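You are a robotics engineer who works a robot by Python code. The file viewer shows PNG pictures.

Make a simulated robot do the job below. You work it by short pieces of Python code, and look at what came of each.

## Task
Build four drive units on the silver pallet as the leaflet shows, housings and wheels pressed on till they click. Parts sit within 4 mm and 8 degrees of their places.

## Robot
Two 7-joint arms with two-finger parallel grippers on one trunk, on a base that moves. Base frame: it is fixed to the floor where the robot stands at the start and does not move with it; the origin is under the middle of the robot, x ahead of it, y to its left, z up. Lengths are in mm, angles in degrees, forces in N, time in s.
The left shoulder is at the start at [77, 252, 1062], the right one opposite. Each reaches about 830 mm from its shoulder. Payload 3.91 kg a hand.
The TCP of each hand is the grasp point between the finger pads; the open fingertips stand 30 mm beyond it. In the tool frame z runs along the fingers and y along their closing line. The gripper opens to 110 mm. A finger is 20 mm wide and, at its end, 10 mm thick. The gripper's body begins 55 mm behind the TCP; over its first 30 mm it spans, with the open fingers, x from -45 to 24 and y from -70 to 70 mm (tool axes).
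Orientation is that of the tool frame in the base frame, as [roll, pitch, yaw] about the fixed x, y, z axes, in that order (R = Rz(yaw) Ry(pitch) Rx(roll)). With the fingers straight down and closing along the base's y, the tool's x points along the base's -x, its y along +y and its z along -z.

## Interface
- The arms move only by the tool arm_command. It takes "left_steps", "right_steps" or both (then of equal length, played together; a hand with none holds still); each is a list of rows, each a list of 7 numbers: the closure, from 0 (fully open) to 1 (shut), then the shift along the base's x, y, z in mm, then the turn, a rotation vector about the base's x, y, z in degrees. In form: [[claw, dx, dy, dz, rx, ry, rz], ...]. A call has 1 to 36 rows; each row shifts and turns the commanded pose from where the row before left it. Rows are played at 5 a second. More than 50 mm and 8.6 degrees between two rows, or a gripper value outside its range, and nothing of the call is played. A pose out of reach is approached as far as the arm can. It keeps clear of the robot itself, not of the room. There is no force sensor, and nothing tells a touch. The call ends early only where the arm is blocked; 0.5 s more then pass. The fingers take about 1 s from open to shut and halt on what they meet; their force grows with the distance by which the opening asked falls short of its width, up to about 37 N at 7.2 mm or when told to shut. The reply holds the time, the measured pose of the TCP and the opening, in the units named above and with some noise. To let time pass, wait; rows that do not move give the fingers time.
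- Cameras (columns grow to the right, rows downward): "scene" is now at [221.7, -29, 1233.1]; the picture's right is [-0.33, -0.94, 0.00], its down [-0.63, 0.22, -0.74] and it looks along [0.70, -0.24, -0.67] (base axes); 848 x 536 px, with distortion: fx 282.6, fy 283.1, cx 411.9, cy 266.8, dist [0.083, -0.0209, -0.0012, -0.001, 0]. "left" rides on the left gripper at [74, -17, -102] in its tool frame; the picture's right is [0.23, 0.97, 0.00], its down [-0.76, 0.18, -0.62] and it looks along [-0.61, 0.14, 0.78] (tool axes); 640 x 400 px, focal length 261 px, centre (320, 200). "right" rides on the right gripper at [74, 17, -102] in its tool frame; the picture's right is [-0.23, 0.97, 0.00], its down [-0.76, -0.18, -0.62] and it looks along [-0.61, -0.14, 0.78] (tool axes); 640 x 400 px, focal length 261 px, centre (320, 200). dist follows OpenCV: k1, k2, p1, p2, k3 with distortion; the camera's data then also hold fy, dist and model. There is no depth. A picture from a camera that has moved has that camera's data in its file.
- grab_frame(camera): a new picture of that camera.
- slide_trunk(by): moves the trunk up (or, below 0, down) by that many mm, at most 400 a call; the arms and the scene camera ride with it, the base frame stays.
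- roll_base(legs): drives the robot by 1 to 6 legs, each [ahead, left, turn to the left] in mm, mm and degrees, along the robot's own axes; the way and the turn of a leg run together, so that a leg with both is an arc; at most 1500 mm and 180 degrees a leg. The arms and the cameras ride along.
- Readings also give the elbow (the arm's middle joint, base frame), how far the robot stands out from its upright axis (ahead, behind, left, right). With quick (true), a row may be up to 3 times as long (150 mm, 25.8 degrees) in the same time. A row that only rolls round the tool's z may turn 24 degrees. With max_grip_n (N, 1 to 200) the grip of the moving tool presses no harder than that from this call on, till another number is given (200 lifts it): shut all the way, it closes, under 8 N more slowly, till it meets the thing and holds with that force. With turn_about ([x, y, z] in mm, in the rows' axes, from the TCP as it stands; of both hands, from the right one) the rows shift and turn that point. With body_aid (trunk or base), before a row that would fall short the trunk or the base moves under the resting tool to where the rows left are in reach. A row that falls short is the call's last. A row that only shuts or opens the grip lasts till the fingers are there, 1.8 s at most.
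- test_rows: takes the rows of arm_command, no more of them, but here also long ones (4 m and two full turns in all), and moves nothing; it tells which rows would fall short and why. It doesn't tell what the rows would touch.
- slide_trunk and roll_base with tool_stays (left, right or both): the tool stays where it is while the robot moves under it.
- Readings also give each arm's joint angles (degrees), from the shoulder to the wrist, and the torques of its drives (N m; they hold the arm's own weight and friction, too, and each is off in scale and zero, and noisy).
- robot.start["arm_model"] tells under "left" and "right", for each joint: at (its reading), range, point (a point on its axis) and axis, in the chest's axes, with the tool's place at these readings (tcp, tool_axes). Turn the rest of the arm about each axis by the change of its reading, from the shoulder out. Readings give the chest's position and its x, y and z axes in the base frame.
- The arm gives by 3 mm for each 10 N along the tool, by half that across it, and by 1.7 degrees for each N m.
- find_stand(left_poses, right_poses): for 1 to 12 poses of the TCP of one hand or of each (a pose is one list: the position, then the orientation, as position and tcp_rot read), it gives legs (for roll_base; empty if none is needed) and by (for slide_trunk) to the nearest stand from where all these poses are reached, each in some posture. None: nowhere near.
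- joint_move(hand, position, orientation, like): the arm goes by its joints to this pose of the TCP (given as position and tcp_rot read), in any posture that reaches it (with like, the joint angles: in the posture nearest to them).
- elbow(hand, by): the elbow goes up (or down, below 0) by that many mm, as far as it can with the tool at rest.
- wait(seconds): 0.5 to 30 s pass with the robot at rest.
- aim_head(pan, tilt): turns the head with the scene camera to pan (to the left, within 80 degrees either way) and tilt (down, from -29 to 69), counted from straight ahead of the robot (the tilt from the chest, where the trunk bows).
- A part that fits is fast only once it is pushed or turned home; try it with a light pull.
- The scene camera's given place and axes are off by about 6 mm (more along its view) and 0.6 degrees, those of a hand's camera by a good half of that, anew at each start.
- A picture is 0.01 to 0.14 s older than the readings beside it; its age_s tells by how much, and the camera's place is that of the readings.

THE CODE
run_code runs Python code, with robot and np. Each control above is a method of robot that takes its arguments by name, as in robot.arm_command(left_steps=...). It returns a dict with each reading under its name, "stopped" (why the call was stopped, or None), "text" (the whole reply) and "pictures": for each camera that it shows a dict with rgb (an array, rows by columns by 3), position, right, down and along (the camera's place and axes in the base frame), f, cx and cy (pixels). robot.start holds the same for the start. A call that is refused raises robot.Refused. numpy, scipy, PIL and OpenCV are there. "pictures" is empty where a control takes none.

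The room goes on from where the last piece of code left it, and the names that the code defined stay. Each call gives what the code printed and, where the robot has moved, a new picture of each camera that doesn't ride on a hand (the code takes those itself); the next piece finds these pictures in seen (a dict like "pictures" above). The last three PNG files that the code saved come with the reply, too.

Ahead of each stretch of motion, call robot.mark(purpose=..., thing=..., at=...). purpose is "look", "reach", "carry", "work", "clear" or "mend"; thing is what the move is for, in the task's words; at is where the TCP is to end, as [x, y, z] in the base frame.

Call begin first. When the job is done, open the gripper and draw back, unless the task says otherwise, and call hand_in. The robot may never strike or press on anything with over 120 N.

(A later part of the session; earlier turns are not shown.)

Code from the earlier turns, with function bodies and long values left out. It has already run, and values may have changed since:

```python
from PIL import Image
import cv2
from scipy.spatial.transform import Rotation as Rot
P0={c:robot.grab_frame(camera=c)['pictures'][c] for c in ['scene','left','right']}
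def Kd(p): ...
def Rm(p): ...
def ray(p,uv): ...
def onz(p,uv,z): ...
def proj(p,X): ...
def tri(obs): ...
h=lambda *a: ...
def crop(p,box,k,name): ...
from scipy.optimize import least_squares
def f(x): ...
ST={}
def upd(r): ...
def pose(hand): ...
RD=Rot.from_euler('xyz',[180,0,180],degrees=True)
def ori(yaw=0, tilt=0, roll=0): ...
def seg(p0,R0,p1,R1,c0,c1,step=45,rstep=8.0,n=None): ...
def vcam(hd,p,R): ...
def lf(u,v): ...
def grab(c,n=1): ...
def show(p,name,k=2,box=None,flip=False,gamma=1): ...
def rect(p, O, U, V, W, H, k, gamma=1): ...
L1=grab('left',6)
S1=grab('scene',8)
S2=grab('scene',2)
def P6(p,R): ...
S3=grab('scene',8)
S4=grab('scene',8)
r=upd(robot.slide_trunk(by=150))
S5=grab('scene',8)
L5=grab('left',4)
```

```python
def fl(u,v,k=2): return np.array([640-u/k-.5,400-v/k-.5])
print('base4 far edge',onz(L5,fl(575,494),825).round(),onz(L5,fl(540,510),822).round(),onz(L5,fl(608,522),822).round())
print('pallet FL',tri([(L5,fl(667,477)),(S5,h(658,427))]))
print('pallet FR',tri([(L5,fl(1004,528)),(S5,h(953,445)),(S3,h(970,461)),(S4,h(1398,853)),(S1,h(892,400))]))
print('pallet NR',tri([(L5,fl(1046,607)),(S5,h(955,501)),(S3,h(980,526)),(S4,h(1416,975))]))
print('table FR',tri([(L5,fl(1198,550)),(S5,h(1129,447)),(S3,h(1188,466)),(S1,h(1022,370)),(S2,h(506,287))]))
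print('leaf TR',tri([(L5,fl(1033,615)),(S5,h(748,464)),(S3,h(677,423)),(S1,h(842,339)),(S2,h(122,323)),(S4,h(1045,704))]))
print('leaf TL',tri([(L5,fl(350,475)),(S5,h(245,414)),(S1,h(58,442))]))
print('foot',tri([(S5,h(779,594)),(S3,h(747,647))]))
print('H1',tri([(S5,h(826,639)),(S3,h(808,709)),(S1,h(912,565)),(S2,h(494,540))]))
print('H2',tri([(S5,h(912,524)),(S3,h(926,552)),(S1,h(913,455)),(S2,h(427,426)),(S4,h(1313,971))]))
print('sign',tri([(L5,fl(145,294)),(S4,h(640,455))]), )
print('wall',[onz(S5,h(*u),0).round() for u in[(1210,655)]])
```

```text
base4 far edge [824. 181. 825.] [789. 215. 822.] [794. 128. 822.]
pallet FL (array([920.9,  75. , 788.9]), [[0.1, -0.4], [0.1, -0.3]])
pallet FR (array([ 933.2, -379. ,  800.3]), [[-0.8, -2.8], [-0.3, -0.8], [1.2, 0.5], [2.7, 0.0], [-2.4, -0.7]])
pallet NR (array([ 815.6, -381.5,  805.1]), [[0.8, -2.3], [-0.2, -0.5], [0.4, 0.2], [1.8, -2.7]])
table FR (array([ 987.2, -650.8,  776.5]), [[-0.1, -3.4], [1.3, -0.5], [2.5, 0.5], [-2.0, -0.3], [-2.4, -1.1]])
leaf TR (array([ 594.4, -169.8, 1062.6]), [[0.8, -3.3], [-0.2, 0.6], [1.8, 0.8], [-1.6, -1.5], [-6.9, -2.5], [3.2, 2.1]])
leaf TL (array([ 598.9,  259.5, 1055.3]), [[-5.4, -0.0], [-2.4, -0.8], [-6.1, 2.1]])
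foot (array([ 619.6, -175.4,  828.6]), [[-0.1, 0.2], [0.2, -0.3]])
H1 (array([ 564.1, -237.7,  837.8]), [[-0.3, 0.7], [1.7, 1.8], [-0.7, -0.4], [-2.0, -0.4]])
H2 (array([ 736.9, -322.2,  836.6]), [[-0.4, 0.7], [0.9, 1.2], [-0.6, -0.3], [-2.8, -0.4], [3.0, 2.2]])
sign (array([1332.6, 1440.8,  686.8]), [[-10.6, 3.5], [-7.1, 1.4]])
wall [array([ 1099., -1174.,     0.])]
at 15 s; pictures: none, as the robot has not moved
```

```python
PIC={'S0':(P0['scene'],'s',0),'L0':(P0['left'],'l',0),'R0':(P0['right'],'r',0),'L1':(L1,'l',0),'S1':(S1,'s',0),'S2':(S2,'s',0),'S3':(S3,'s',1),'S4':(S4,'s',1),'S5':(S5,'s',1),'L5':(L5,'l',1)}
pts={
'pFL':{'L5':fl(667,477),'S5':h(658,427)},
'pFR':{'L5':fl(1004,528),'S5':h(953,445),'S3':h(970,461),'S4':h(1398,853),'S1':h(892,400)},
'pNR':{'L5':fl(1046,607),'S5':h(955,501),'S3':h(980,526),'S4':h(1416,975)},
'tFR':{'L5':fl(1198,550),'S5':h(1129,447),'S3':h(1188,466),'S1':h(1022,370),'S2':h(506,287)},
'tNR':{'S5':h(1261,858),'S1':h(1343,593),'S2':h(833,375)},
'lTR':{'L5':fl(1033,615),'S5':h(748,464),'S3':h(677,423),'S1':h(842,339),'S2':h(122,323),'S4':h(1045,704)},
'lTL':{'L5':fl(350,475),'S5':h(245,414),'S1':h(58,442)},
'lBR':{'S0':h(898,712),'L0':h(402,108),'R0':h(988,281),'S2':h(567,681),'S3':h(674,904),'S5':h(743,757)},
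'lBL':{'S0':h(285,924),'L0':h(1028,251),'S3':h(59,826),'S4':h(482,818),'S5':h(338,710)},
'seam':{'S0':h(220,1012),'L0':h(1088,205),'S5':h(296,741),'S4':h(428,833)},
'foot':{'S5':h(779,594),'S3':h(747,647)},
'H1':{'S5':h(826,639),'S3':h(808,709),'S1':h(912,565),'S2':h(494,540),'L0':h(286,295),'R0':h(908,437)},
'H2':{'S5':h(912,524),'S3':h(926,552),'S1':h(913,455),'S2':h(427,426),'S4':h(1313,971)},
'W1':{'S5':h(1048,570),'S3':h(1116,611),'S1':h(1047,453),'S2':h(572,360),'L5':fl(1235,733),'L1':fl(1097,540)},
}
def adj(p,d,b=None):
    q=dict(p);M=Rm(p);pos=np.array(p['position'])+M@d[:3];M=M@Rot.from_rotvec(d[3:6],degrees=True).as_matrix()
    if b is not None:
        Z=Rot.from_euler('z',b[2],degrees=True).as_matrix();c=np.array([140,-290,0.]);pos=Z@(pos-c)+c+[b[0],b[1],0];M=Z@M
    q.update(position=pos,right=M[:,0],down=M[:,1],along=M[:,2]);return q
names=list(pts)
X0=np.array([tri([(PIC[k][0],uv) for k,uv in pts[n].items()])[0] for n in names])
def res(x):
    D={'s':x[:6],'l':x[6:12],'r':x[12:18]};b=x[18:21];X=x[21:].reshape(-1,3)
    C={k:adj(v[0],D[v[1]],b if v[2] else None) for k,v in PIC.items()}
    o=[(proj(C[k],X[i])-uv)/.5 for i,n in enumerate(names) for k,uv in pts[n].items()]
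    return np.r_[np.ravel(o),x[:3]/4,x[3:6]/.4,x[6:9]/2,x[9:12]/.22,x[12:15]/2,x[15:18]/.22,b/[15,15,1.5]]
o=least_squares(res,np.r_[np.zeros(21),X0.ravel()],loss='soft_l1')
print(o.x[:21].round(2));print(np.sqrt(np.mean(o.fun[:-21]**2))*.5)
for n,X in zip(names,o.x[21:].reshape(-1,3)):print(n,X.round(1))
```

```text
[ 2.53 -1.23 -2.24  0.21 -0.91 -0.45  0.97 -0.23  3.88  0.17  0.14  0.21
 -2.68 -1.32  0.08  0.11 -0.22 -0.07 -0.84 -0.9  -0.13]
0.34247146515175103
pFL [893.9  72.7 814.7]
pFR [ 926.5 -368.4  809.5]
pNR [ 810.3 -374.2  813. ]
tFR [ 970.6 -625.3  794.7]
tNR [ 438.6 -644.3  793.6]
lTR [ 594.8 -166.5 1065.1]
lTL [ 590.3  256.7 1063.5]
lBR [ 444.5 -167.7  804.1]
lBL [437.  251.7 805.6]
seam [402.7 276.1 798.4]
foot [ 647.1 -161.   786.5]
H1 [ 565.1 -233.3  842.1]
H2 [ 739.2 -316.4  841. ]
W1 [ 695.1 -475.3  839. ]
at 15 s; pictures: none, as the robot has not moved
```

```python
DS,DL,DR=o.x[:6].copy(),o.x[6:12].copy(),o.x[12:18].copy()
C={k:adj(v[0],{'s':DS,'l':DL,'r':DR}[v[1]]) for k,v in PIC.items()}
for k,us in dict(L0=[(765,100),(808,110),(1148,190)],R0=[(583,182),(988,66),(1042,48)],S1=[(1052,848),(622,1058)],S3=[(482,975),(538,980),(1040,1058),(65,922)],S4=[(413,862),(302,698)]).items():
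    print(k,[onz(C[k],h(*u),0)[:2].round().tolist() for u in us])
print('b4',onz(C['L5'],fl(575,494),807).round(),onz(C['L5'],fl(540,510),805).round(),onz(C['L5'],fl(608,522),805).round())
for n,u,z in [('b1',(972,840),807),('b2',(1280,877),807),('b3',(1129,502),807),('m1',(800,857),825),('m2',(1220,706),825),('m3',(1012,571),825),('H3',(706,550),841),('n2',(733,478),811),('n3',(825,483),811),('n4',(920,489),811),('c1',(798,615),825),('c4',(990,631),825)]:
    print(n,onz(C['S3'],h(*u),z).round())
print('n1',onz(C['L5'],fl(709,512),811).round())
AM=robot.start['arm_model']
def fk(hd,q):
    m=AM[hd];R=np.eye(3);t=np.zeros(3);pts=[];ax=[]
    for i in range(7):
        P=np.array(m['point'][i]);a=np.array(m['axis'][i]);a=a/np.linalg.norm(a)
        pts.append(R@P+t);ax.append(R@a)
        Ri=Rot.from_rotvec(a*np.radians(q[i]-m['at'][i])).as_matrix()
        t=R@(P-Ri@P)+t;R=R@Ri
    return R@np.array(m['tcp'])+t,R@np.array(m['tool_axes']).T,np.array(pts),np.array(ax)
def chest(): return np.array(ST['chest position']),np.array(ST['chest axes']).T
cp,cR=chest();t,Rr,pp,_=fk('right',ST['right_joint angles']);print(cp+cR@t,cp+cR@pp[3],ST['right_position'],ST['right_elbow'],(cR@Rr).round(2))
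```

```text
L0 [[471.0, 234.0], [468.0, 322.0], [444.0, 1098.0]]
R0 [[501.0, -592.0], [474.0, 228.0], [466.0, 322.0]]
S1 [[502.0, -592.0], [461.0, 229.0]]
S3 [[463.0, 326.0], [468.0, 230.0], [496.0, -589.0], [440.0, 1083.0]]
S4 [[438.0, 1094.0], [409.0, 1992.0]]
b4 [837. 188. 807.] [801. 223. 805.] [805. 134. 805.]
b1 [ 508. -354.  807.]
b2 [ 520. -544.  807.]
b3 [ 881. -534.  807.]
m1 [ 476. -242.  825.]
m2 [ 627. -536.  825.]
m3 [ 743. -396.  825.]
H3 [ 712. -108.  841.]
n2 [856. -92. 811.]
n3 [ 862. -199.  811.]
n4 [ 867. -308.  811.]
c1 [ 662. -206.  825.]
c4 [ 670. -372.  825.]
n1 [850.  12. 811.]
[ 419.27517893 -696.71870395 1233.44033608] [ 146.2390991  -833.08373448 1375.98373683] [420.9, -695.3, 1234.1] [147.5, -833.3, 1374.6] [[-1.  0.  0.]
 [ 0.  1.  0.]
 [-0.  0. -1.]]
at 15 s; pictures: none, as the robot has not moved
```

```python
TZ=797
LEAF=np.array([[440,252,TZ+5],[444,-168,TZ+5],[595,-167,1066],[590,257,1066.]])
_u,_v=np.meshgrid(np.linspace(0,1,43),np.linspace(0,1,31))
LPTS=(LEAF[0]+_u.reshape(-1,1)*(LEAF[1]-LEAF[0])+_v.reshape(-1,1)*(LEAF[2]-LEAF[1]))
def segd(a,b,X):
    d=b-a;t=np.clip((X-a)@d/(d@d),0,1);return np.linalg.norm(X-a-t[:,None]*d,axis=1).min()
def chest_at(B,hd_deg,cx=13.,cz=1224.,pitch=16.5):
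    Z=Rot.from_euler('z',hd_deg,degrees=True)
    return np.array([B[0],B[1],0])+Z.apply([cx,0,cz]),(Z*Rot.from_euler('y',pitch,degrees=True)).as_matrix()
def ik(hd,ch,p,R,q0,wn=1.0,it=80):
    cp,cR=ch;pt=cR.T@(np.array(p)-cp);Rt=cR.T@R.as_matrix();q=np.array(q0,float);rg=np.array(AM[hd]['range']);mid=rg.mean(1);hw=(rg[:,1]-rg[:,0])/2
    for i in range(it):
        t,Rr,P,A=fk(hd,q);e=np.r_[pt-t,200*Rot.from_matrix(Rt@Rr.T).as_rotvec()]
        J=np.r_[np.cross(A,t-P).T,200*A.T];Ji=J.T@np.linalg.inv(J@J.T+100*np.eye(6))
        z=-wn*.15*((q-mid)/hw)**5*(i<it-15)
        dq=Ji@e+(np.eye(7)-Ji@J)@z;dq*=min(1,.3/np.abs(dq).max());q=np.clip(q+np.degrees(dq),rg[:,0],rg[:,1])
    return q,np.linalg.norm(e),np.minimum(q-rg[:,0],rg[:,1]-q).min(),cp+P@cR.T
TG={'n1':[850,12,835],'n1up':[850,12,960],'n4':[867,-308,835],'b4':[795,180,830],'hid':[700,80,845],'hid2':[700,200,845],'H3':[712,-108,850],'c1':[662,-206,850],'c4':[670,-372,850],'b3':[881,-534,830],'w':[700,-540,860],'m2':[627,-536,840],'b2':[520,-544,830]}
def evalst(B,hdg,TG,**kw):
    ch=chest_at(B,hdg,**kw);print('stand',B,hdg,'shoulder',(ch[0]+ch[1]@[20,-252,0]).round())
    for n,p in TG.items():
        q,e,m,P=ik('right',ch,p,ori(0 if n[0] in'nc' else hdg/2),ST['right_joint angles'])
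        print(' ',n,q.round(),'err %.0f marg %.0f'%(e,m),'elbow',P[3].round(),'leaf %.0f'%min(segd(P[1],P[3],LPTS),segd(P[3],P[5],LPTS)))
evalst([255,-140],42,TG)
```

```text
stand [255, -140] 42 shoulder [ 448. -306. 1218.]
  n1 [-66. 147.  43.  74. 110. -49.  77.] err 44 marg 0 elbow [ 773. -233. 1234.] leaf 191
  n1up [-57. 143.  50.  84. 109. -63.  80.] err 0 marg 4 elbow [ 772. -256. 1282.] leaf 214
  n4 [ 33.  83. -44.  99.  78. -64.  58.] err 0 marg 45 elbow [ 695. -523. 1164.] leaf 250
  b4 [-66. 147.  56.  61. 107. -57.  65.] err 253 marg 0 elbow [ 772. -229. 1240.] leaf 192
  hid [-66. 147.  55.  92.  91. -55.  89.] err 105 marg 0 elbow [ 772. -230. 1239.] leaf 174
  hid2 [-66. 147.  61.  75.  97. -59.  84.] err 254 marg 0 elbow [ 772. -228. 1242.] leaf 193
  H3 [-56. 136.  30. 119.  76. -43.  96.] err 0 marg 10 elbow [ 778. -304. 1269.] leaf 120
  c1 [ 26.  72. -43. 136.  54. -82.  99.] err 0 marg 8 elbow [ 686. -508. 1100.] leaf 82
  c4 [ 38. 107. -80. 137.  52. -42.  92.] err 0 marg 7 elbow [ 652. -562. 1282.] leaf 220
  b3 [ 52.  99. -86.  80. 112. -43.  -7.] err 0 marg 48 elbow [ 663. -561. 1237.] leaf 253
  w [ 44. 120. -99. 118.  91. -19.  16.] err 0 marg 26 elbow [ 601. -577. 1340.] leaf 253
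  m2 [  46.  119. -112.  125.   46.  -14.   55.] err 0 marg 19 elbow [ 593. -584. 1333.] leaf 253
  b2 [  67.  128. -142.  132.   15.  -19.   68.] err 0 marg 5 elbow [ 510. -618. 1319.] leaf 253
at 15 s; pictures: none, as the robot has not moved
```

```python
SEEDS=[[33,83,-44,99,78,-64,58],[70,50,-70,70,80,-70,60],[90,20,-90,70,90,-80,60],[60,40,-30,70,50,-80,60]]
def evalst(B,hdg,TG,yawf=None,**kw):
    ch=chest_at(B,hdg,**kw);print('stand',B,hdg,'shoulder',(ch[0]+ch[1]@[20,-252,0]).round())
    for n,p in TG.items():
        best=None
        for sd in SEEDS:
            q,e,m,P=ik('right',ch,p[:3],ori(p[3] if len(p)>3 else 0),sd,it=50)
            lfd=min(segd(P[1],P[3],LPTS),segd(P[3],P[5],LPTS));sc=-e*10+min(m,20)+min(lfd,140)/5
            if best is None or sc>best[0]: best=(sc,q,e,m,P,lfd)
        sc,q,e,m,P,lfd=best
        print(' ',n,q.round(),'err %.0f marg %.0f'%(e,m),'elbow',P[3].round(),'leaf %.0f'%lfd)
evalst([255,-140],42,TG)
evalst([270,-130],25,TG)
```

```text
stand [255, -140] 42 shoulder [ 448. -306. 1218.]
  n1 [ 84.  39. -86.  74.  75. -75.  78.] err 0 marg 40 elbow [ 762. -271. 1112.] leaf 153
  n1up [ 87.  42. -72.  84.  75. -93.  81.] err 0 marg 22 elbow [ 772. -286. 1140.] leaf 171
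  n4 [ 33.  83. -45.  99.  78. -64.  58.] err 0 marg 45 elbow [ 695. -523. 1165.] leaf 250
  b4 [ 86.   5. -84.  34.  74. -76.  72.] err 0 marg 28 elbow [ 678.  -93. 1104.] leaf 71
  hid [ 80.  29. -84.  90.  67. -83. 103.] err 0 marg 32 elbow [ 742. -221. 1085.] leaf 112
  hid2 [ 86.   6. -88.  56.  74. -78.  93.] err 0 marg 29 elbow [ 685. -100. 1105.] leaf 74
  H3 [ 51.  57. -57. 119.  58. -89.  96.] err 0 marg 25 elbow [ 721. -416. 1060.] leaf 120
  c1 [ 22.  70. -38. 136.  53. -84.  98.] err 0 marg 8 elbow [ 680. -510. 1092.] leaf 82
  c4 [ 21. 108. -66. 137.  49. -37.  97.] err 0 marg 7 elbow [ 669. -544. 1296.] leaf 220
  b3 [ 65.  99. -96.  80. 109. -45.  15.] err 0 marg 48 elbow [ 657. -566. 1230.] leaf 253
  w [  53.  121. -104.  118.   88.  -25.   37.] err 0 marg 26 elbow [ 580. -591. 1330.] leaf 253
  m2 [  48.  120. -113.  125.   49.  -15.   73.] err 0 marg 19 elbow [ 588. -587. 1332.] leaf 253
  b2 [  51.  118. -136.  132.  -20.  -20.  132.] err 0 marg 11 elbow [ 580. -596. 1318.] leaf 253
stand [270, -130] 25 shoulder [ 406. -345. 1218.]
  n1 [ 86.  12. -87.  52.  74. -77.  66.] err 0 marg 35 elbow [ 704. -249. 1103.] leaf 127
  n1up [ 97.  17. -86.  64.  81. -88.  72.] err 0 marg 27 elbow [ 727. -271. 1168.] leaf 175
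  n4 [ 56.  56. -51.  88.  65. -84.  49.] err 0 marg 31 elbow [ 649. -521. 1072.] leaf 280
  b4 [ 86. -23. -89.   2.  79. -71.  55.] err 51 marg 0 elbow [ 622. -113. 1112.] leaf 53
  hid [ 86.   7. -93.  74.  72. -80.  94.] err 0 marg 30 elbow [ 693. -222. 1099.] leaf 101
  hid2 [ 85. -23. -85.  14.  71. -76.  69.] err 64 marg 0 elbow [ 589.  -85. 1115.] leaf 40
  H3 [ 83.  40. -93. 108.  67. -79.  96.] err 0 marg 36 elbow [ 715. -409. 1109.] leaf 118
  c1 [ 54.  54. -65. 127.  55. -91.  91.] err 0 marg 17 elbow [ 642. -514. 1053.] leaf 82
  c4 [  8.  83. -26. 131.  60. -70.  73.] err 0 marg 13 elbow [ 561. -635. 1160.] leaf 220
  b3 [ 34.  71. -30.  74.  75. -74.  18.] err 0 marg 41 elbow [ 593. -599. 1110.] leaf 300
  w [ 11. 111. -51. 116.  88. -30.  42.] err 0 marg 28 elbow [ 566. -621. 1316.] leaf 301
  m2 [ 17. 111. -67. 125.  63. -25.  64.] err 0 marg 19 elbow [ 551. -630. 1314.] leaf 301
  b2 [  46.  113. -107.  135.   30.  -27.   81.] err 0 marg 9 elbow [ 486. -657. 1305.] leaf 301
at 15 s; pictures: none, as the robot has not moved
```

```python
print(robot.find_stand(right_poses=[P6([850,12,835],ori())])['text'])
print(robot.find_stand(left_poses=[P6([850,12,835],ori()),P6([795,180,835],ori())])['text'])
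print(robot.find_stand(left_poses=[P6([850,12,835],ori()),P6([795,180,835],ori())],right_poses=[P6([850,12,835],ori()),P6([700,-540,860],ori())])['text'])
print(robot.find_stand(right_poses=[P6([850,12,835],ori()),P6([867,-308,835],ori()),P6([881,-534,835],ori()),P6([662,-206,850],ori())])['text'])
print(robot.find_stand(right_poses=[P6([867,-308,835],ori()),P6([476,-242,835],ori())])['text'])
```

```text
legs: [[150.0, 150.0, 0.0], [0.0, 0.0, 30.0]]
by: -100.0
legs: [[150.0, 0.0, 0.0]]
by: -100.0
legs: [[150.0, 225.0, 0.0]]
by: -200.0
legs: [[225.0, 150.0, 0.0], [0.0, 0.0, 30.0]]
by: 0.0
legs: [[150.0, 0.0, 0.0], [0.0, 0.0, 15.0]]
by: -100.0
at 15 s; pictures: scene
```

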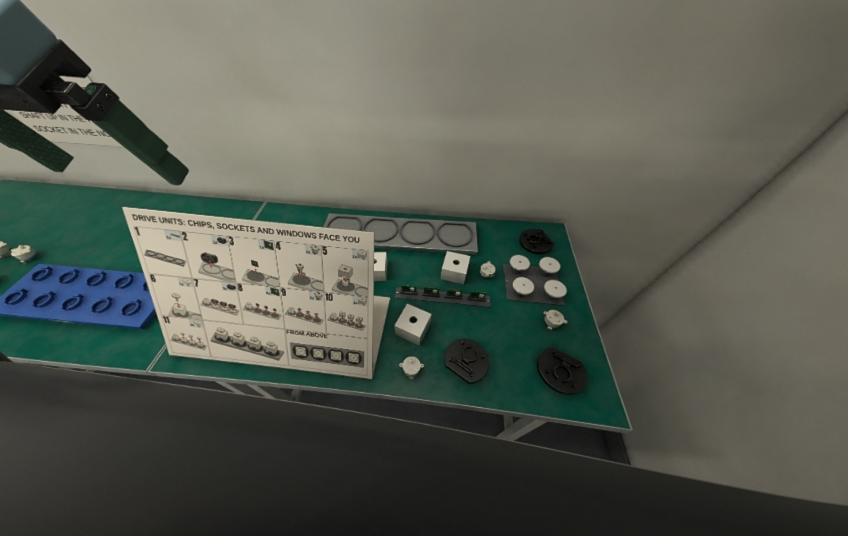

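```python
tp=[440,-640,1190]
p,R=pose('right')
rows=seg(p,R,tp,ori(95,15),0,0)
t=robot.test_rows(right_steps=rows)['text'];print(t)
if 'every row' in t:
    robot.mark(purpose='look',thing='room for the robot at the table',at=tp)
    r=upd(robot.arm_command(right_steps=rows));print(r['text'])
    R6=grab('right',4);show(R6,'a.png',2,flip=True,gamma=.7)
```

```text
every row is in reach
time_s: 18.3
left_position: [484.3, 43.3, 1248.9]
left_tcp_rot: [-179.9, 14.7, -180.0]
left_grip_width: 110.2
left_joint angles: [114.6, 69.1, -53.9, 125.9, -73.3, 115.3, -120.1]
left_joint torques: [11.22, -0.01, 5.21, -3.53, -0.13, -0.33, 0.08]
left_elbow: [311.0, 270.7, 1257.8]
right_position: [440.1, -640.9, 1190.7]
right_tcp_rot: [180.0, 15.0, -84.8]
right_grip_width: 109.9
right_joint angles: [20.0, 103.1, 19.8, 125.7, 127.0, -91.8, -54.2]
right_joint torques: [6.64, 11.59, 6.75, -3.22, 0.25, 0.29, 0.11]
right_elbow: [194.1, -860.8, 1304.9]
right joints allow a turn about the tool's z of: [260.0, -120.0]
trunk travel left (down, up): [-474.0, 40.0]
robot x, y, heading: [142.0, -290.4, -0.3]
stands out: [373.0, 280.0, 630.0, 649.0]
chest position: [155.0, -287.5, 1224.5]
chest axes: [[0.9588, -0.0033, -0.2841], [0.0034, 1.0, 0.0], [0.2841, -0.0009, 0.9588]]
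head pan, tilt: [8.1, 52.0]
at 18 s; pictures: scene, a.png
```

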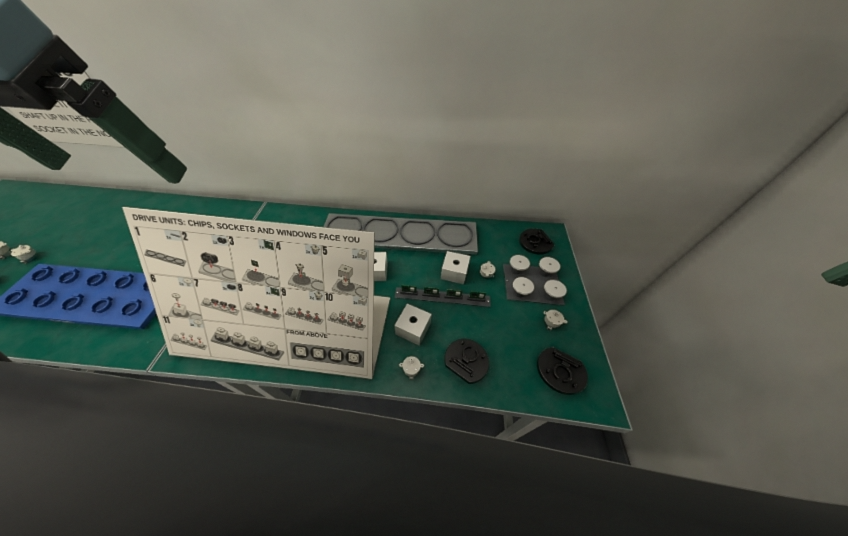

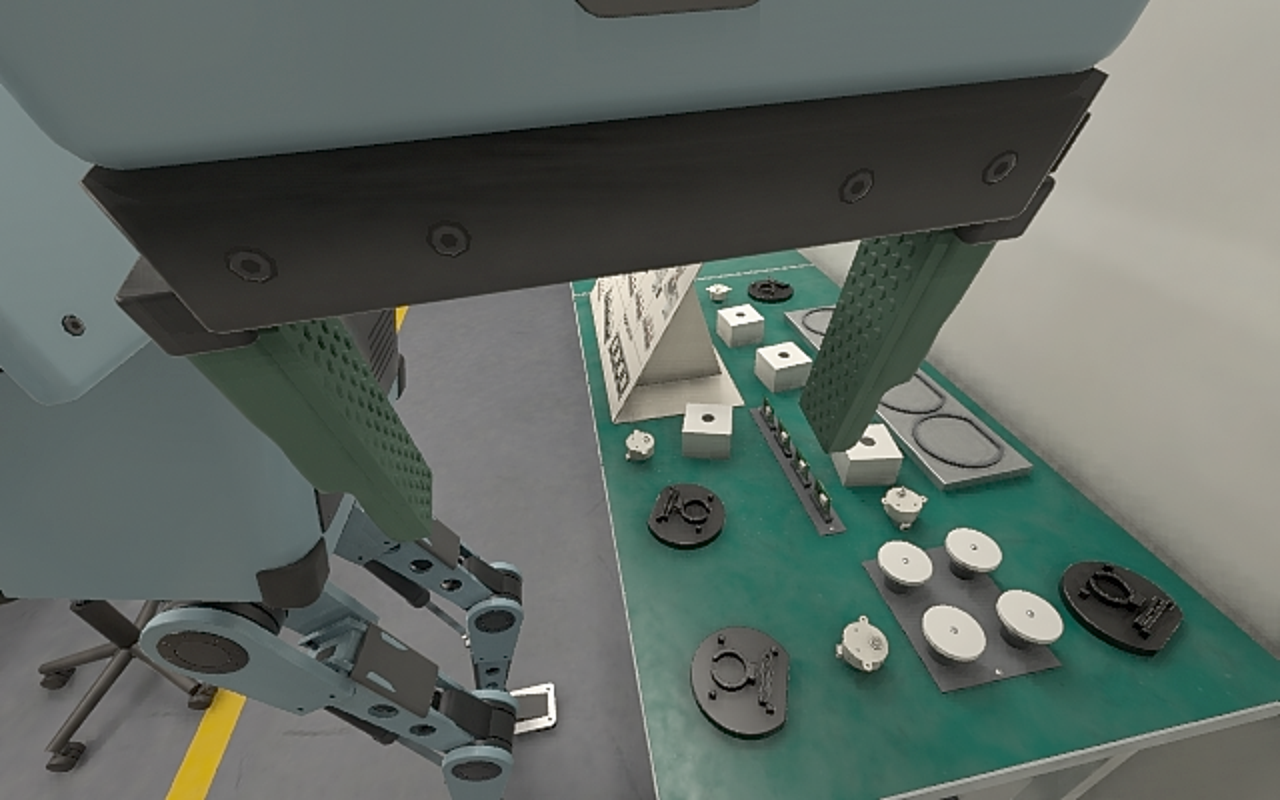

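```python
c=adj(R6,DR)
def ony(p,uv,y):
    v=ray(p,uv);o=p['position'];return o+v*(y-o[1])/v[1]
for n,u,ys in [('Rknee front',(515,735),(-430,-380)),('Lknee front',(522,580),(-220,-170)),('Rhip',(200,650),(-450,-400)),('belly',(328,560),(-420,-370)),('chest',(405,380),(-400,-290))]:
    print(n,[ony(c,fl(*u),y).round() for y in ys])
print('toe',onz(c,fl(556,685),20).round(),onz(c,fl(556,725),20).round())
print('m4',onz(c,fl(718,289),822).round(),'b4',onz(c,fl(770,289),807).round(),'H4',onz(c,fl(740,312),841).round(),'H3',onz(c,fl(784,354),841).round(),'H1',onz(c,fl(708,418),841).round())
print('chair',onz(c,fl(205,700),20).round(),onz(c,fl(62,760),20).round())
show(R6,'a.png',8,box=(200,200,350,285),flip=True,gamma=.8)
```

```text
Rknee front [array([ 268., -430.,  514.]), array([ 241., -380.,  392.])]
Lknee front [array([ 274., -220.,  550.]), array([ 259., -170.,  481.])]
Rhip [array([  55., -450.,  836.]), array([ -10., -400.,  762.])]
belly [array([ 179., -420.,  896.]), array([ 139., -370.,  838.])]
chest [array([ 293., -400., 1059.]), array([ 247., -290.,  991.])]
toe [ 249. -136.   20.] [ 248. -222.   20.]
m4 [688. 181. 822.] b4 [796. 186. 807.] H4 [690.  44. 841.] H3 [ 716. -101.  841.] H1 [ 569. -227.  841.]
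chair [-579.  -39.   20.] [-835. -124.   20.]
at 18 s; pictures: a.png
```

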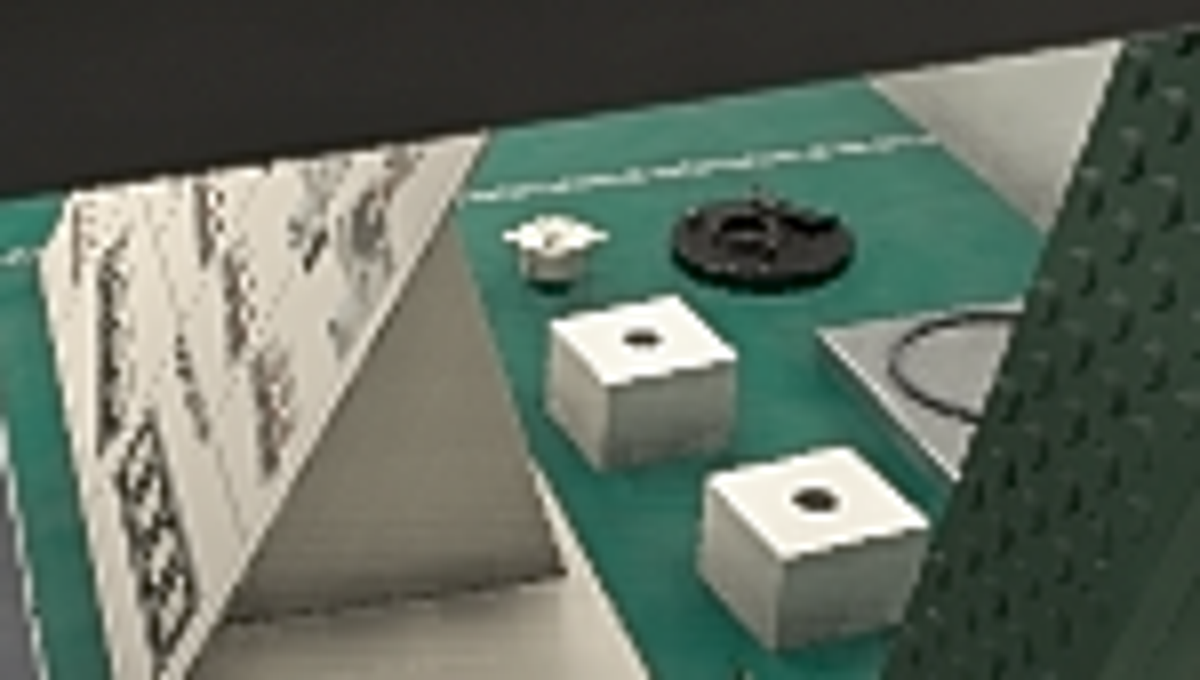

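```python
TG={'n1':[850,12,835],'n1up':[850,12,960],'n4':[867,-308,835],'b4':[796,186,830,0],'m4':[688,181,845,90],'H4':[690,44,850,90],'H3':[712,-108,850],'c1':[662,-206,850],'c4':[670,-372,850],'b3':[881,-534,830,-50],'w':[700,-540,860],'m2':[627,-536,840],'b2':[520,-544,830,-30]}
evalst([275,-70],35,TG)
```

```text
stand [275, -70] 35 shoulder [ 446. -258. 1218.]
  n1 [ 83.  40. -87.  82.  74. -75.  78.] err 0 marg 40 elbow [ 762. -271. 1111.] leaf 138
  n1up [ 88.  44. -74.  91.  77. -93.  80.] err 0 marg 22 elbow [ 770. -286. 1142.] leaf 156
  n4 [ 56.  83. -69.  98.  80. -62.  51.] err 0 marg 46 elbow [ 675. -498. 1174.] leaf 225
  b4 [ 85.  10. -87.  53.  73. -77.  80.] err 0 marg 33 elbow [ 716. -101. 1098.] leaf 79
  m4 [ 87.  13. -94.  78.  72. -79.  13.] err 0 marg 36 elbow [ 727. -117. 1105.] leaf 85
  H4 [ 74.  36. -82. 107.  62. -87.  15.] err 0 marg 28 elbow [ 745. -258. 1069.] leaf 101
  H3 [ 75.  63. -89. 124.  63. -76.  99.] err 0 marg 20 elbow [ 732. -404. 1126.] leaf 120
  c1 [ 14.  75. -34. 138.  52. -80.  91.] err 0 marg 6 elbow [ 645. -505. 1114.] leaf 82
  c4 [ 39. 109. -82. 134.  56. -38.  78.] err 0 marg 10 elbow [ 611. -539. 1293.] leaf 220
  b3 [-20.  67.  28.  72.  76. -74.  57.] err 0 marg 41 elbow [ 586. -541. 1111.] leaf 229
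  w [ 39. 118. -94. 110. 108. -20.  14.] err 0 marg 29 elbow [ 582. -540. 1335.] leaf 232
  m2 [ 25. 116. -97. 118.  49.  -3.  73.] err 0 marg 26 elbow [ 607. -525. 1338.] leaf 232
  b2 [-47.   1.  64. 124.  54. -86.  17.] err 0 marg 19 elbow [ 227. -453. 1058.] leaf 232
at 18 s; pictures: none, as the robot has not moved
```

```python
robot.mark(purpose='reach',thing='base plate behind the leaflet',at=[720,-185,1190])
d=Rot.from_euler('z',-35,degrees=True).apply([272-141,-70+288,0])
r=upd(robot.roll_base(legs=[[0,0,35.3],[float(d[0]),float(d[1]),0]]))
print(r['text'])
r=upd(robot.aim_head(pan=-38,tilt=50))
S7=grab('scene',8);show(S7,'a.png',2,gamma=.8)
R7=grab('right',4);show(R7,'b.png',2,flip=True,gamma=.8)
```

```text
time_s: 22.2
left_position: [343.5, 406.5, 1248.7]
left_tcp_rot: [-180.0, 14.7, -143.5]
left_grip_width: 110.2
left_joint angles: [114.6, 69.1, -53.9, 125.9, -73.3, 115.3, -120.1]
left_joint torques: [11.46, 0.38, 4.97, -3.62, -0.07, -0.28, 0.08]
left_elbow: [73.7, 485.3, 1256.4]
right_position: [715.5, -172.0, 1190.5]
right_tcp_rot: [-179.9, 15.1, -48.6]
right_grip_width: 109.9
right_joint angles: [20.2, 103.1, 19.8, 125.8, 127.0, -91.8, -53.8]
right_joint torques: [6.85, 12.03, 7.03, -3.08, 0.33, 0.25, 0.07]
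right_elbow: [646.0, -493.1, 1306.9]
trunk travel left (down, up): [-474.0, 41.0]
robot x, y, heading: [263.5, -61.8, 36.0]
stands out: [373.0, 280.0, 630.0, 649.0]
chest position: [276.6, -55.0, 1224.9]
chest axes: [[0.7739, 0.5657, -0.2849], [-0.5902, 0.8072, -0.0005], [0.2297, 0.1685, 0.9586]]
head pan, tilt: [8.1, 52.0]
at 24 s; pictures: scene, a.png, b.png
```

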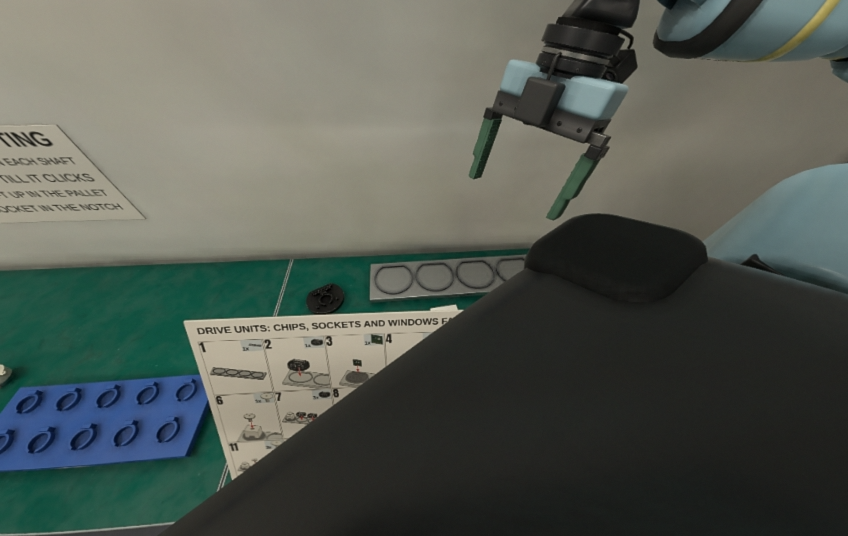

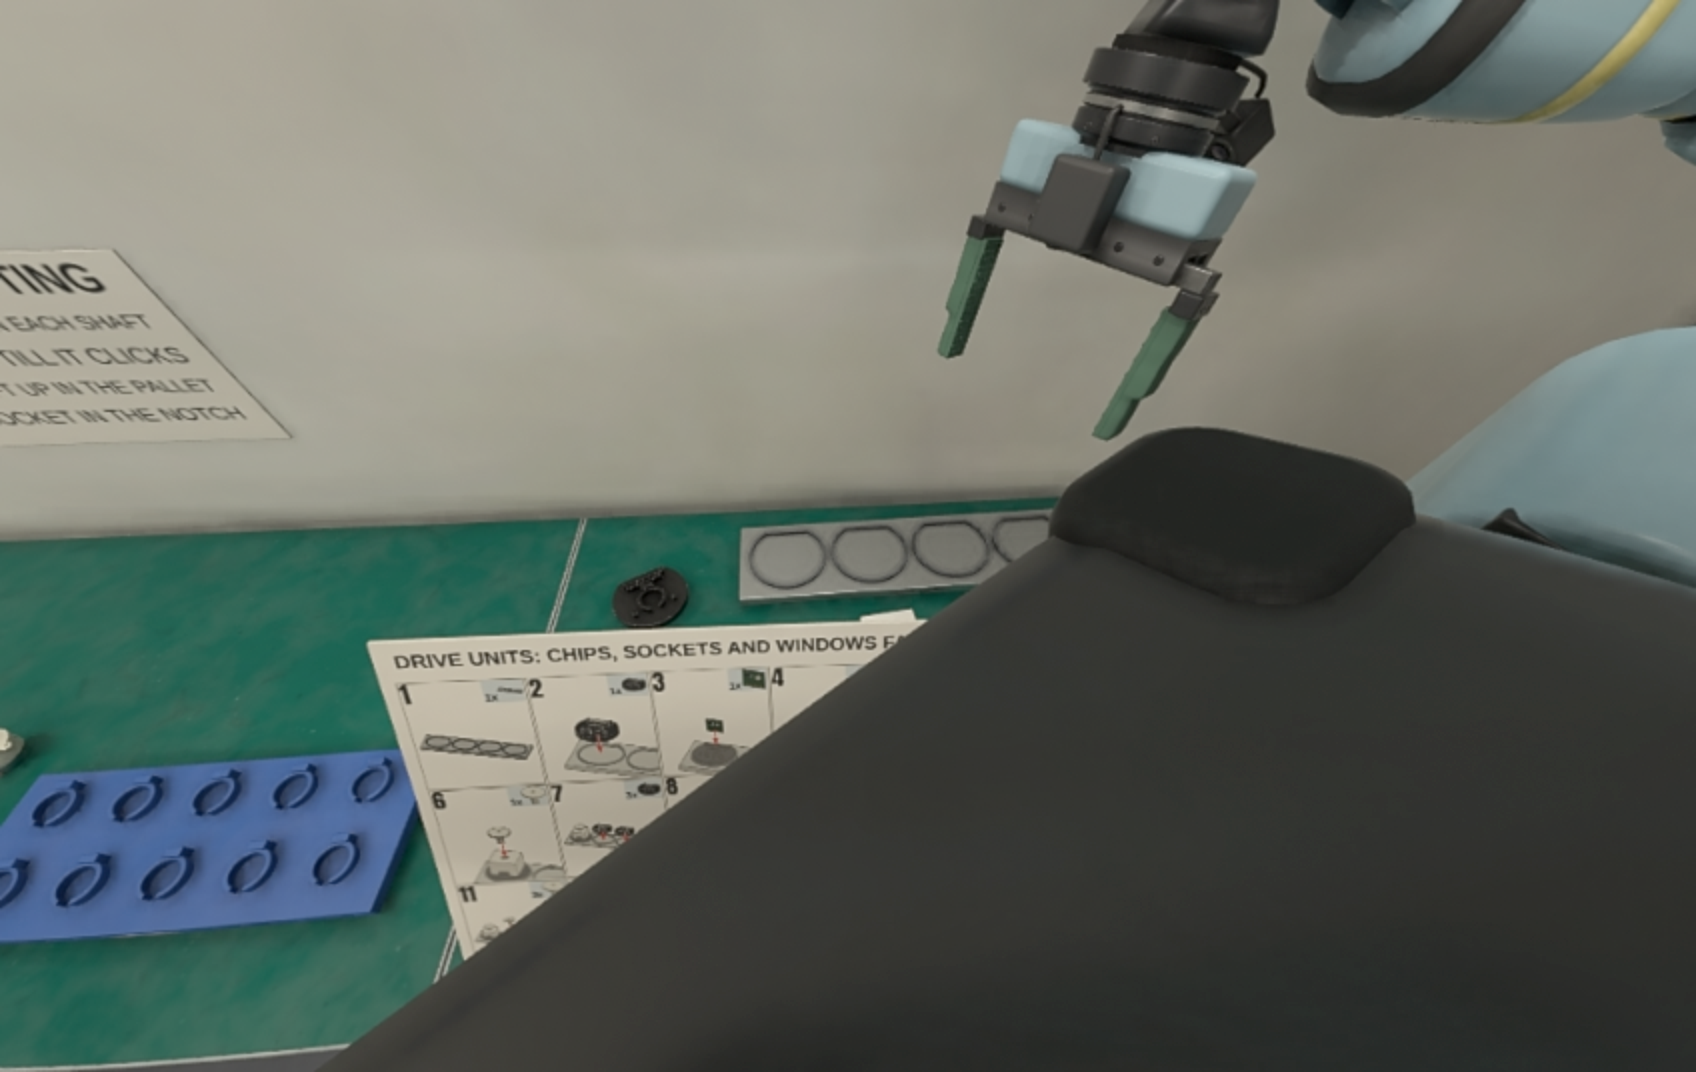

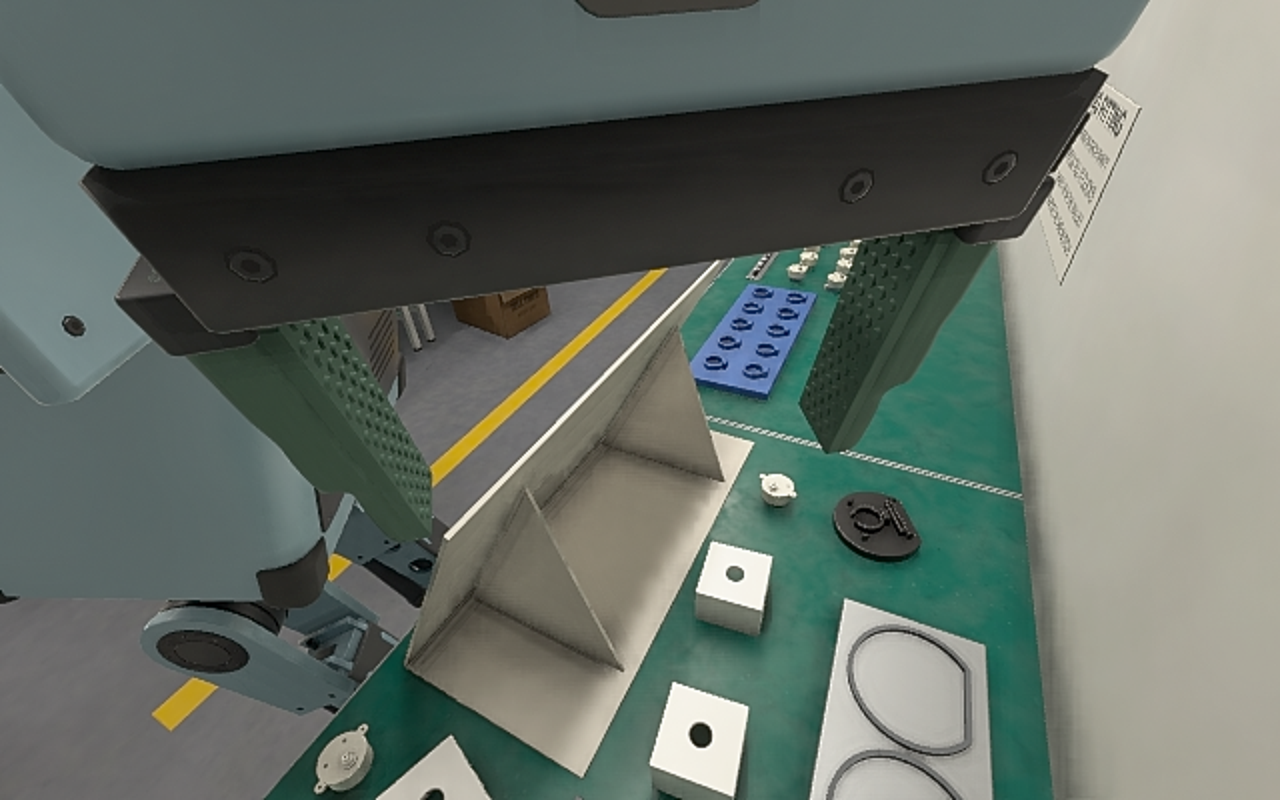

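```python
def rayseg(p,uv,a,b):
    v=ray(p,uv);o=p['position'];ts=np.linspace(0,1,101);X=a+ts[:,None]*(b-a)-o;d=np.linalg.norm(X-(X@v)[:,None]*v,axis=1);return d.min().round(),ts[d.argmin()]
cp,cR=chest();t,Rr,pp,_=fk('right',ST['right_joint angles']);PP=cp+pp@cR.T
c=adj(S7,DS)
for u in[(1310,90),(1360,112),(1480,122),(1600,118),(1690,160)]:print('fore',u,rayseg(c,h(*u),PP[3],PP[5]))
for u in[(1450,440),(1560,365),(1680,328)]:print('upper',u,rayseg(c,h(*u),PP[1],PP[3]))
c=adj(S4,DS);W=np.array([483,46.5,1100])+190*np.array([-.257,0,.966])
for u in[(170,120),(525,230),(330,52)]:print('drum',rayseg(c,h(*u),W,W+[0,0,.01]))
p,R=pose('right')
for i in range(4):
    q=robot.grab_frame(camera='right')['pictures']['right'];print(R.inv().apply(q['position']-p).round(2),(R.inv().as_matrix()@Rm(q)).T.round(4).tolist())
def overlay(p,polys,name,k=4,box=(0,0,640,260),gamma=.8,flip=True,px=False):
    a=(255*(p['rgb']/255.)**gamma).astype(np.uint8)[box[1]:box[3],box[0]:box[2]]
    a=cv2.resize(a,None,fx=k,fy=k,interpolation=cv2.INTER_CUBIC)
    cols=[(255,0,0),(0,160,255),(255,200,0),(255,0,255),(0,255,0)]
    for i,P in enumerate(polys):
        uv=(np.array(P) if px else proj(p,np.array(P,float)));uv=((np.atleast_2d(uv)-box[:2]+.5)*k-.5)
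        if len(uv)==1: cv2.circle(a,tuple(np.round(uv[0]*16).astype(int).tolist()),48,cols[i%5],1,cv2.LINE_AA,4)
        else: cv2.polylines(a,[np.round(uv*16).astype(np.int32)],False,cols[i%5],1,cv2.LINE_AA,4)
    if flip:a=a[::-1,::-1]
    Image.fromarray(a).save(name)
fing=lambda w:[[[10,s*w/2,-40],[10,s*w/2,30],[-10,s*w/2,30],[-10,s*w/2,-40]] for s in(1,-1)]+[[[10,s*w/2,30],[10,s*(w/2+10),30],[10,s*(w/2+10),10]] for s in(1,-1)]
overlay(R7,[p+R.apply(F) for F in fing(110)],'a.png',5,(150,115,520,290),.6)
```

```text
fore (1310, 90) (np.float64(51.0), np.float64(0.78))
fore (1360, 112) (np.float64(53.0), np.float64(0.7000000000000001))
fore (1480, 122) (np.float64(44.0), np.float64(0.55))
fore (1600, 118) (np.float64(31.0), np.float64(0.43))
fore (1690, 160) (np.float64(33.0), np.float64(0.29))
upper (1450, 440) (np.float64(80.0), np.float64(0.31))
upper (1560, 365) (np.float64(69.0), np.float64(0.48))
upper (1680, 328) (np.float64(48.0), np.float64(0.6))
drum (np.float64(45.0), np.float64(1.0))
drum (np.float64(45.0), np.float64(0.0))
drum (np.float64(35.0), np.float64(1.0))
[  72.86   15.76 -101.82] [[-0.2286, 0.9735, -0.0012], [-0.7621, -0.1798, -0.622], [-0.6057, -0.1413, 0.7831]]
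[  72.86   15.76 -101.82] [[-0.2286, 0.9735, -0.0012], [-0.7621, -0.1798, -0.622], [-0.6057, -0.1413, 0.7831]]
[  72.86   15.76 -101.82] [[-0.2286, 0.9735, -0.0012], [-0.7621, -0.1798, -0.622], [-0.6057, -0.1413, 0.7831]]
[  72.86   15.76 -101.82] [[-0.2286, 0.9735, -0.0012], [-0.7621, -0.1798, -0.622], [-0.6057, -0.1413, 0.7831]]
at 24 s; pictures: a.png
```

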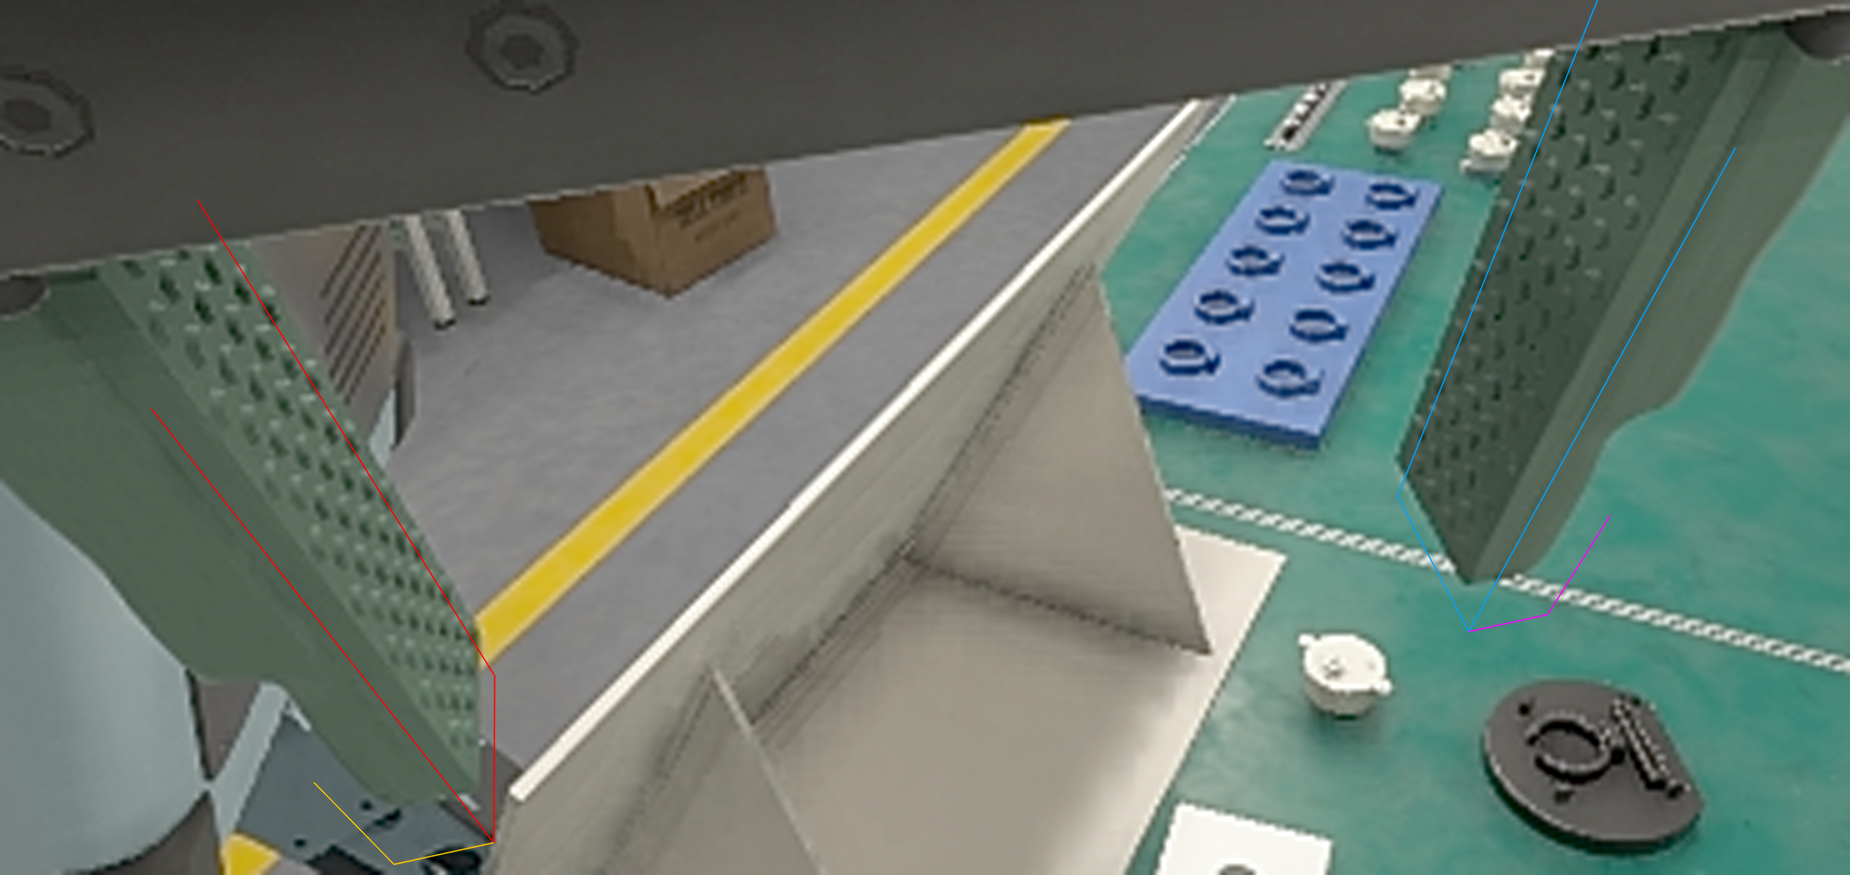

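```python
import pickle,time
_r=np.array([-17.3,74,0.]);_r/=np.linalg.norm(_r);_a=np.array([-.6068,-.1419,.7821]);_a-=_r*(_a@_r);_a/=np.linalg.norm(_a)
CN=(np.array([74,17.3,-102.]),np.array([_r,np.cross(_a,_r),_a]).T)
def tool_of(p):
    Rt=Rm(p)@CN[1].T; return np.array(p['position'])-Rt@CN[0],Rot.from_matrix(Rt)
RP={}
def shot(name,n=5):
    p=grab('right',n);p['w']=ST['right_grip_width'];RP[name]=p;return p
def ypr(R):
    e=(R*RD.inv()).as_euler('ZYX',degrees=True);return np.array([e[0],-e[1],e[2]])
GR=[0.0]
def path(way,p0,R0,c0,step=42,rstep=8,blend=25,last=None):
    # way: list of (pos,Rot,claw); corners are rounded, speed eases in and out
    K=[(np.array(p0,float),R0,c0)]+[(np.array(w[0],float),w[1],w[2]) for w in way]
    P=[K[0][0]];Q=[np.zeros(3)];Cc=[c0];Rs=[R0]
    for a,b in zip(K[:-1],K[1:]):
        rv=(b[1]*a[1].inv()).as_rotvec(degrees=True);n=max(2,int(max(np.linalg.norm(b[0]-a[0]),np.linalg.norm(rv)*step/rstep)))
        for i in range(1,n+1):
            P.append(a[0]+(b[0]-a[0])*i/n);Rs.append(Rot.from_rotvec(rv*i/n,degrees=True)*a[1]);Cc.append(a[2]+(b[2]-a[2])*i/n)
    P=np.array(P);N=len(P)-1
    if len(way)>1 and blend:
        Pn=P.copy()
        for i in range(N+1):
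            w=min(blend,i,N-i);Pn[i]=P[i-w:i+w+1].mean(0)
        P=Pn
    n=max(1,int(np.ceil(N/step)))
    if N>step*.6:
        while True:
            w=np.ones(n+1);w[0]=.55;w[-1]=.35 if last is None else last
            if N*w.max()/w.sum()<=step:break
            n+=1
    else: w=np.ones(1)
    idx=np.r_[0,np.round(np.cumsum(w)/w.sum()*N)].astype(int)
    return [[float(np.clip(Cc[j],0,1)),*(P[j]-P[i]).tolist(),*(Rs[j]*Rs[i].inv()).as_rotvec(degrees=True).tolist()] for i,j in zip(idx[:-1],idx[1:])]
def clear():
    cp,cR=chest();t,Rr,pp,_=fk('right',ST['right_joint angles']);P=cp+pp@cR.T
    return round(segd(P[1],P[3],LPTS)),round(segd(P[3],P[5],LPTS))
def rep(r):
    p,R=pose('right');print('t',ST['time_s'],'tcp',p,'ypr',ypr(R).round(1),'w',ST['right_grip_width'],'elbow',ST['right_elbow'],'q',np.round(ST['right_joint angles']).tolist(),'leaf',clear(),'STOP' if r['stopped'] else '',r['stopped'] or '')
CMD={}
def play(rows,test=True,**kw):
    if test:
        t=robot.test_rows(right_steps=rows[:36])['text']
        if 'every row' not in t: print('NOT PLAYED:',t);return None
    for i in range(0,len(rows),36):
        r=upd(robot.arm_command(right_steps=rows[i:i+36],**kw))
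        if r['stopped']:break
    GR[0]=rows[-1][0];rep(r);return r
def now():
    return tool_of(robot.grab_frame(camera='right')['pictures']['right'])
def go(way,mark=None,step=42,blend=25,start=None,**kw):
    p,R=start or now()
    way=[(w[0],w[1] if len(w)>1 and w[1] is not None else R,w[2] if len(w)>2 else GR[0]) for w in way]
    if mark: robot.mark(purpose=mark[0],thing=mark[1],at=[float(v) for v in way[-1][0]])
    return play(path(way,p,R,GR[0],step=step,blend=blend),**kw)
RP['R0']=dict(P0['right'],w=110);RP['R6']=dict(R6,w=110);RP['R7']=dict(R7,w=110)
print(now()[0],ypr(now()[1]))
r=go([([825,-40,1010],ori(45,0))],('reach','base plate'))
p=shot('A1');print(now()[0],ypr(now()[1]));show(p,'a.png',3,(0,0,640,290),True,.8)
```

```text
[ 714.909599   -169.8570009  1191.57737178] [1.31339017e+02 1.50291704e+01 2.21277171e-03]
t 26.8 tcp [ 823.2  -40.9 1009.4] ypr [45.  -0.1 -0.2] w 109.9 elbow [738.5, -290.4, 1354.0] q [-35.0, 138.0, 32.0, 105.0, 113.0, -56.0, 33.0] leaf (224, 265)  
[ 824.27295859  -40.24048772 1009.48953728] [45.06150743  0.18062142 -0.1829191 ]
at 27 s; pictures: scene, a.png
```

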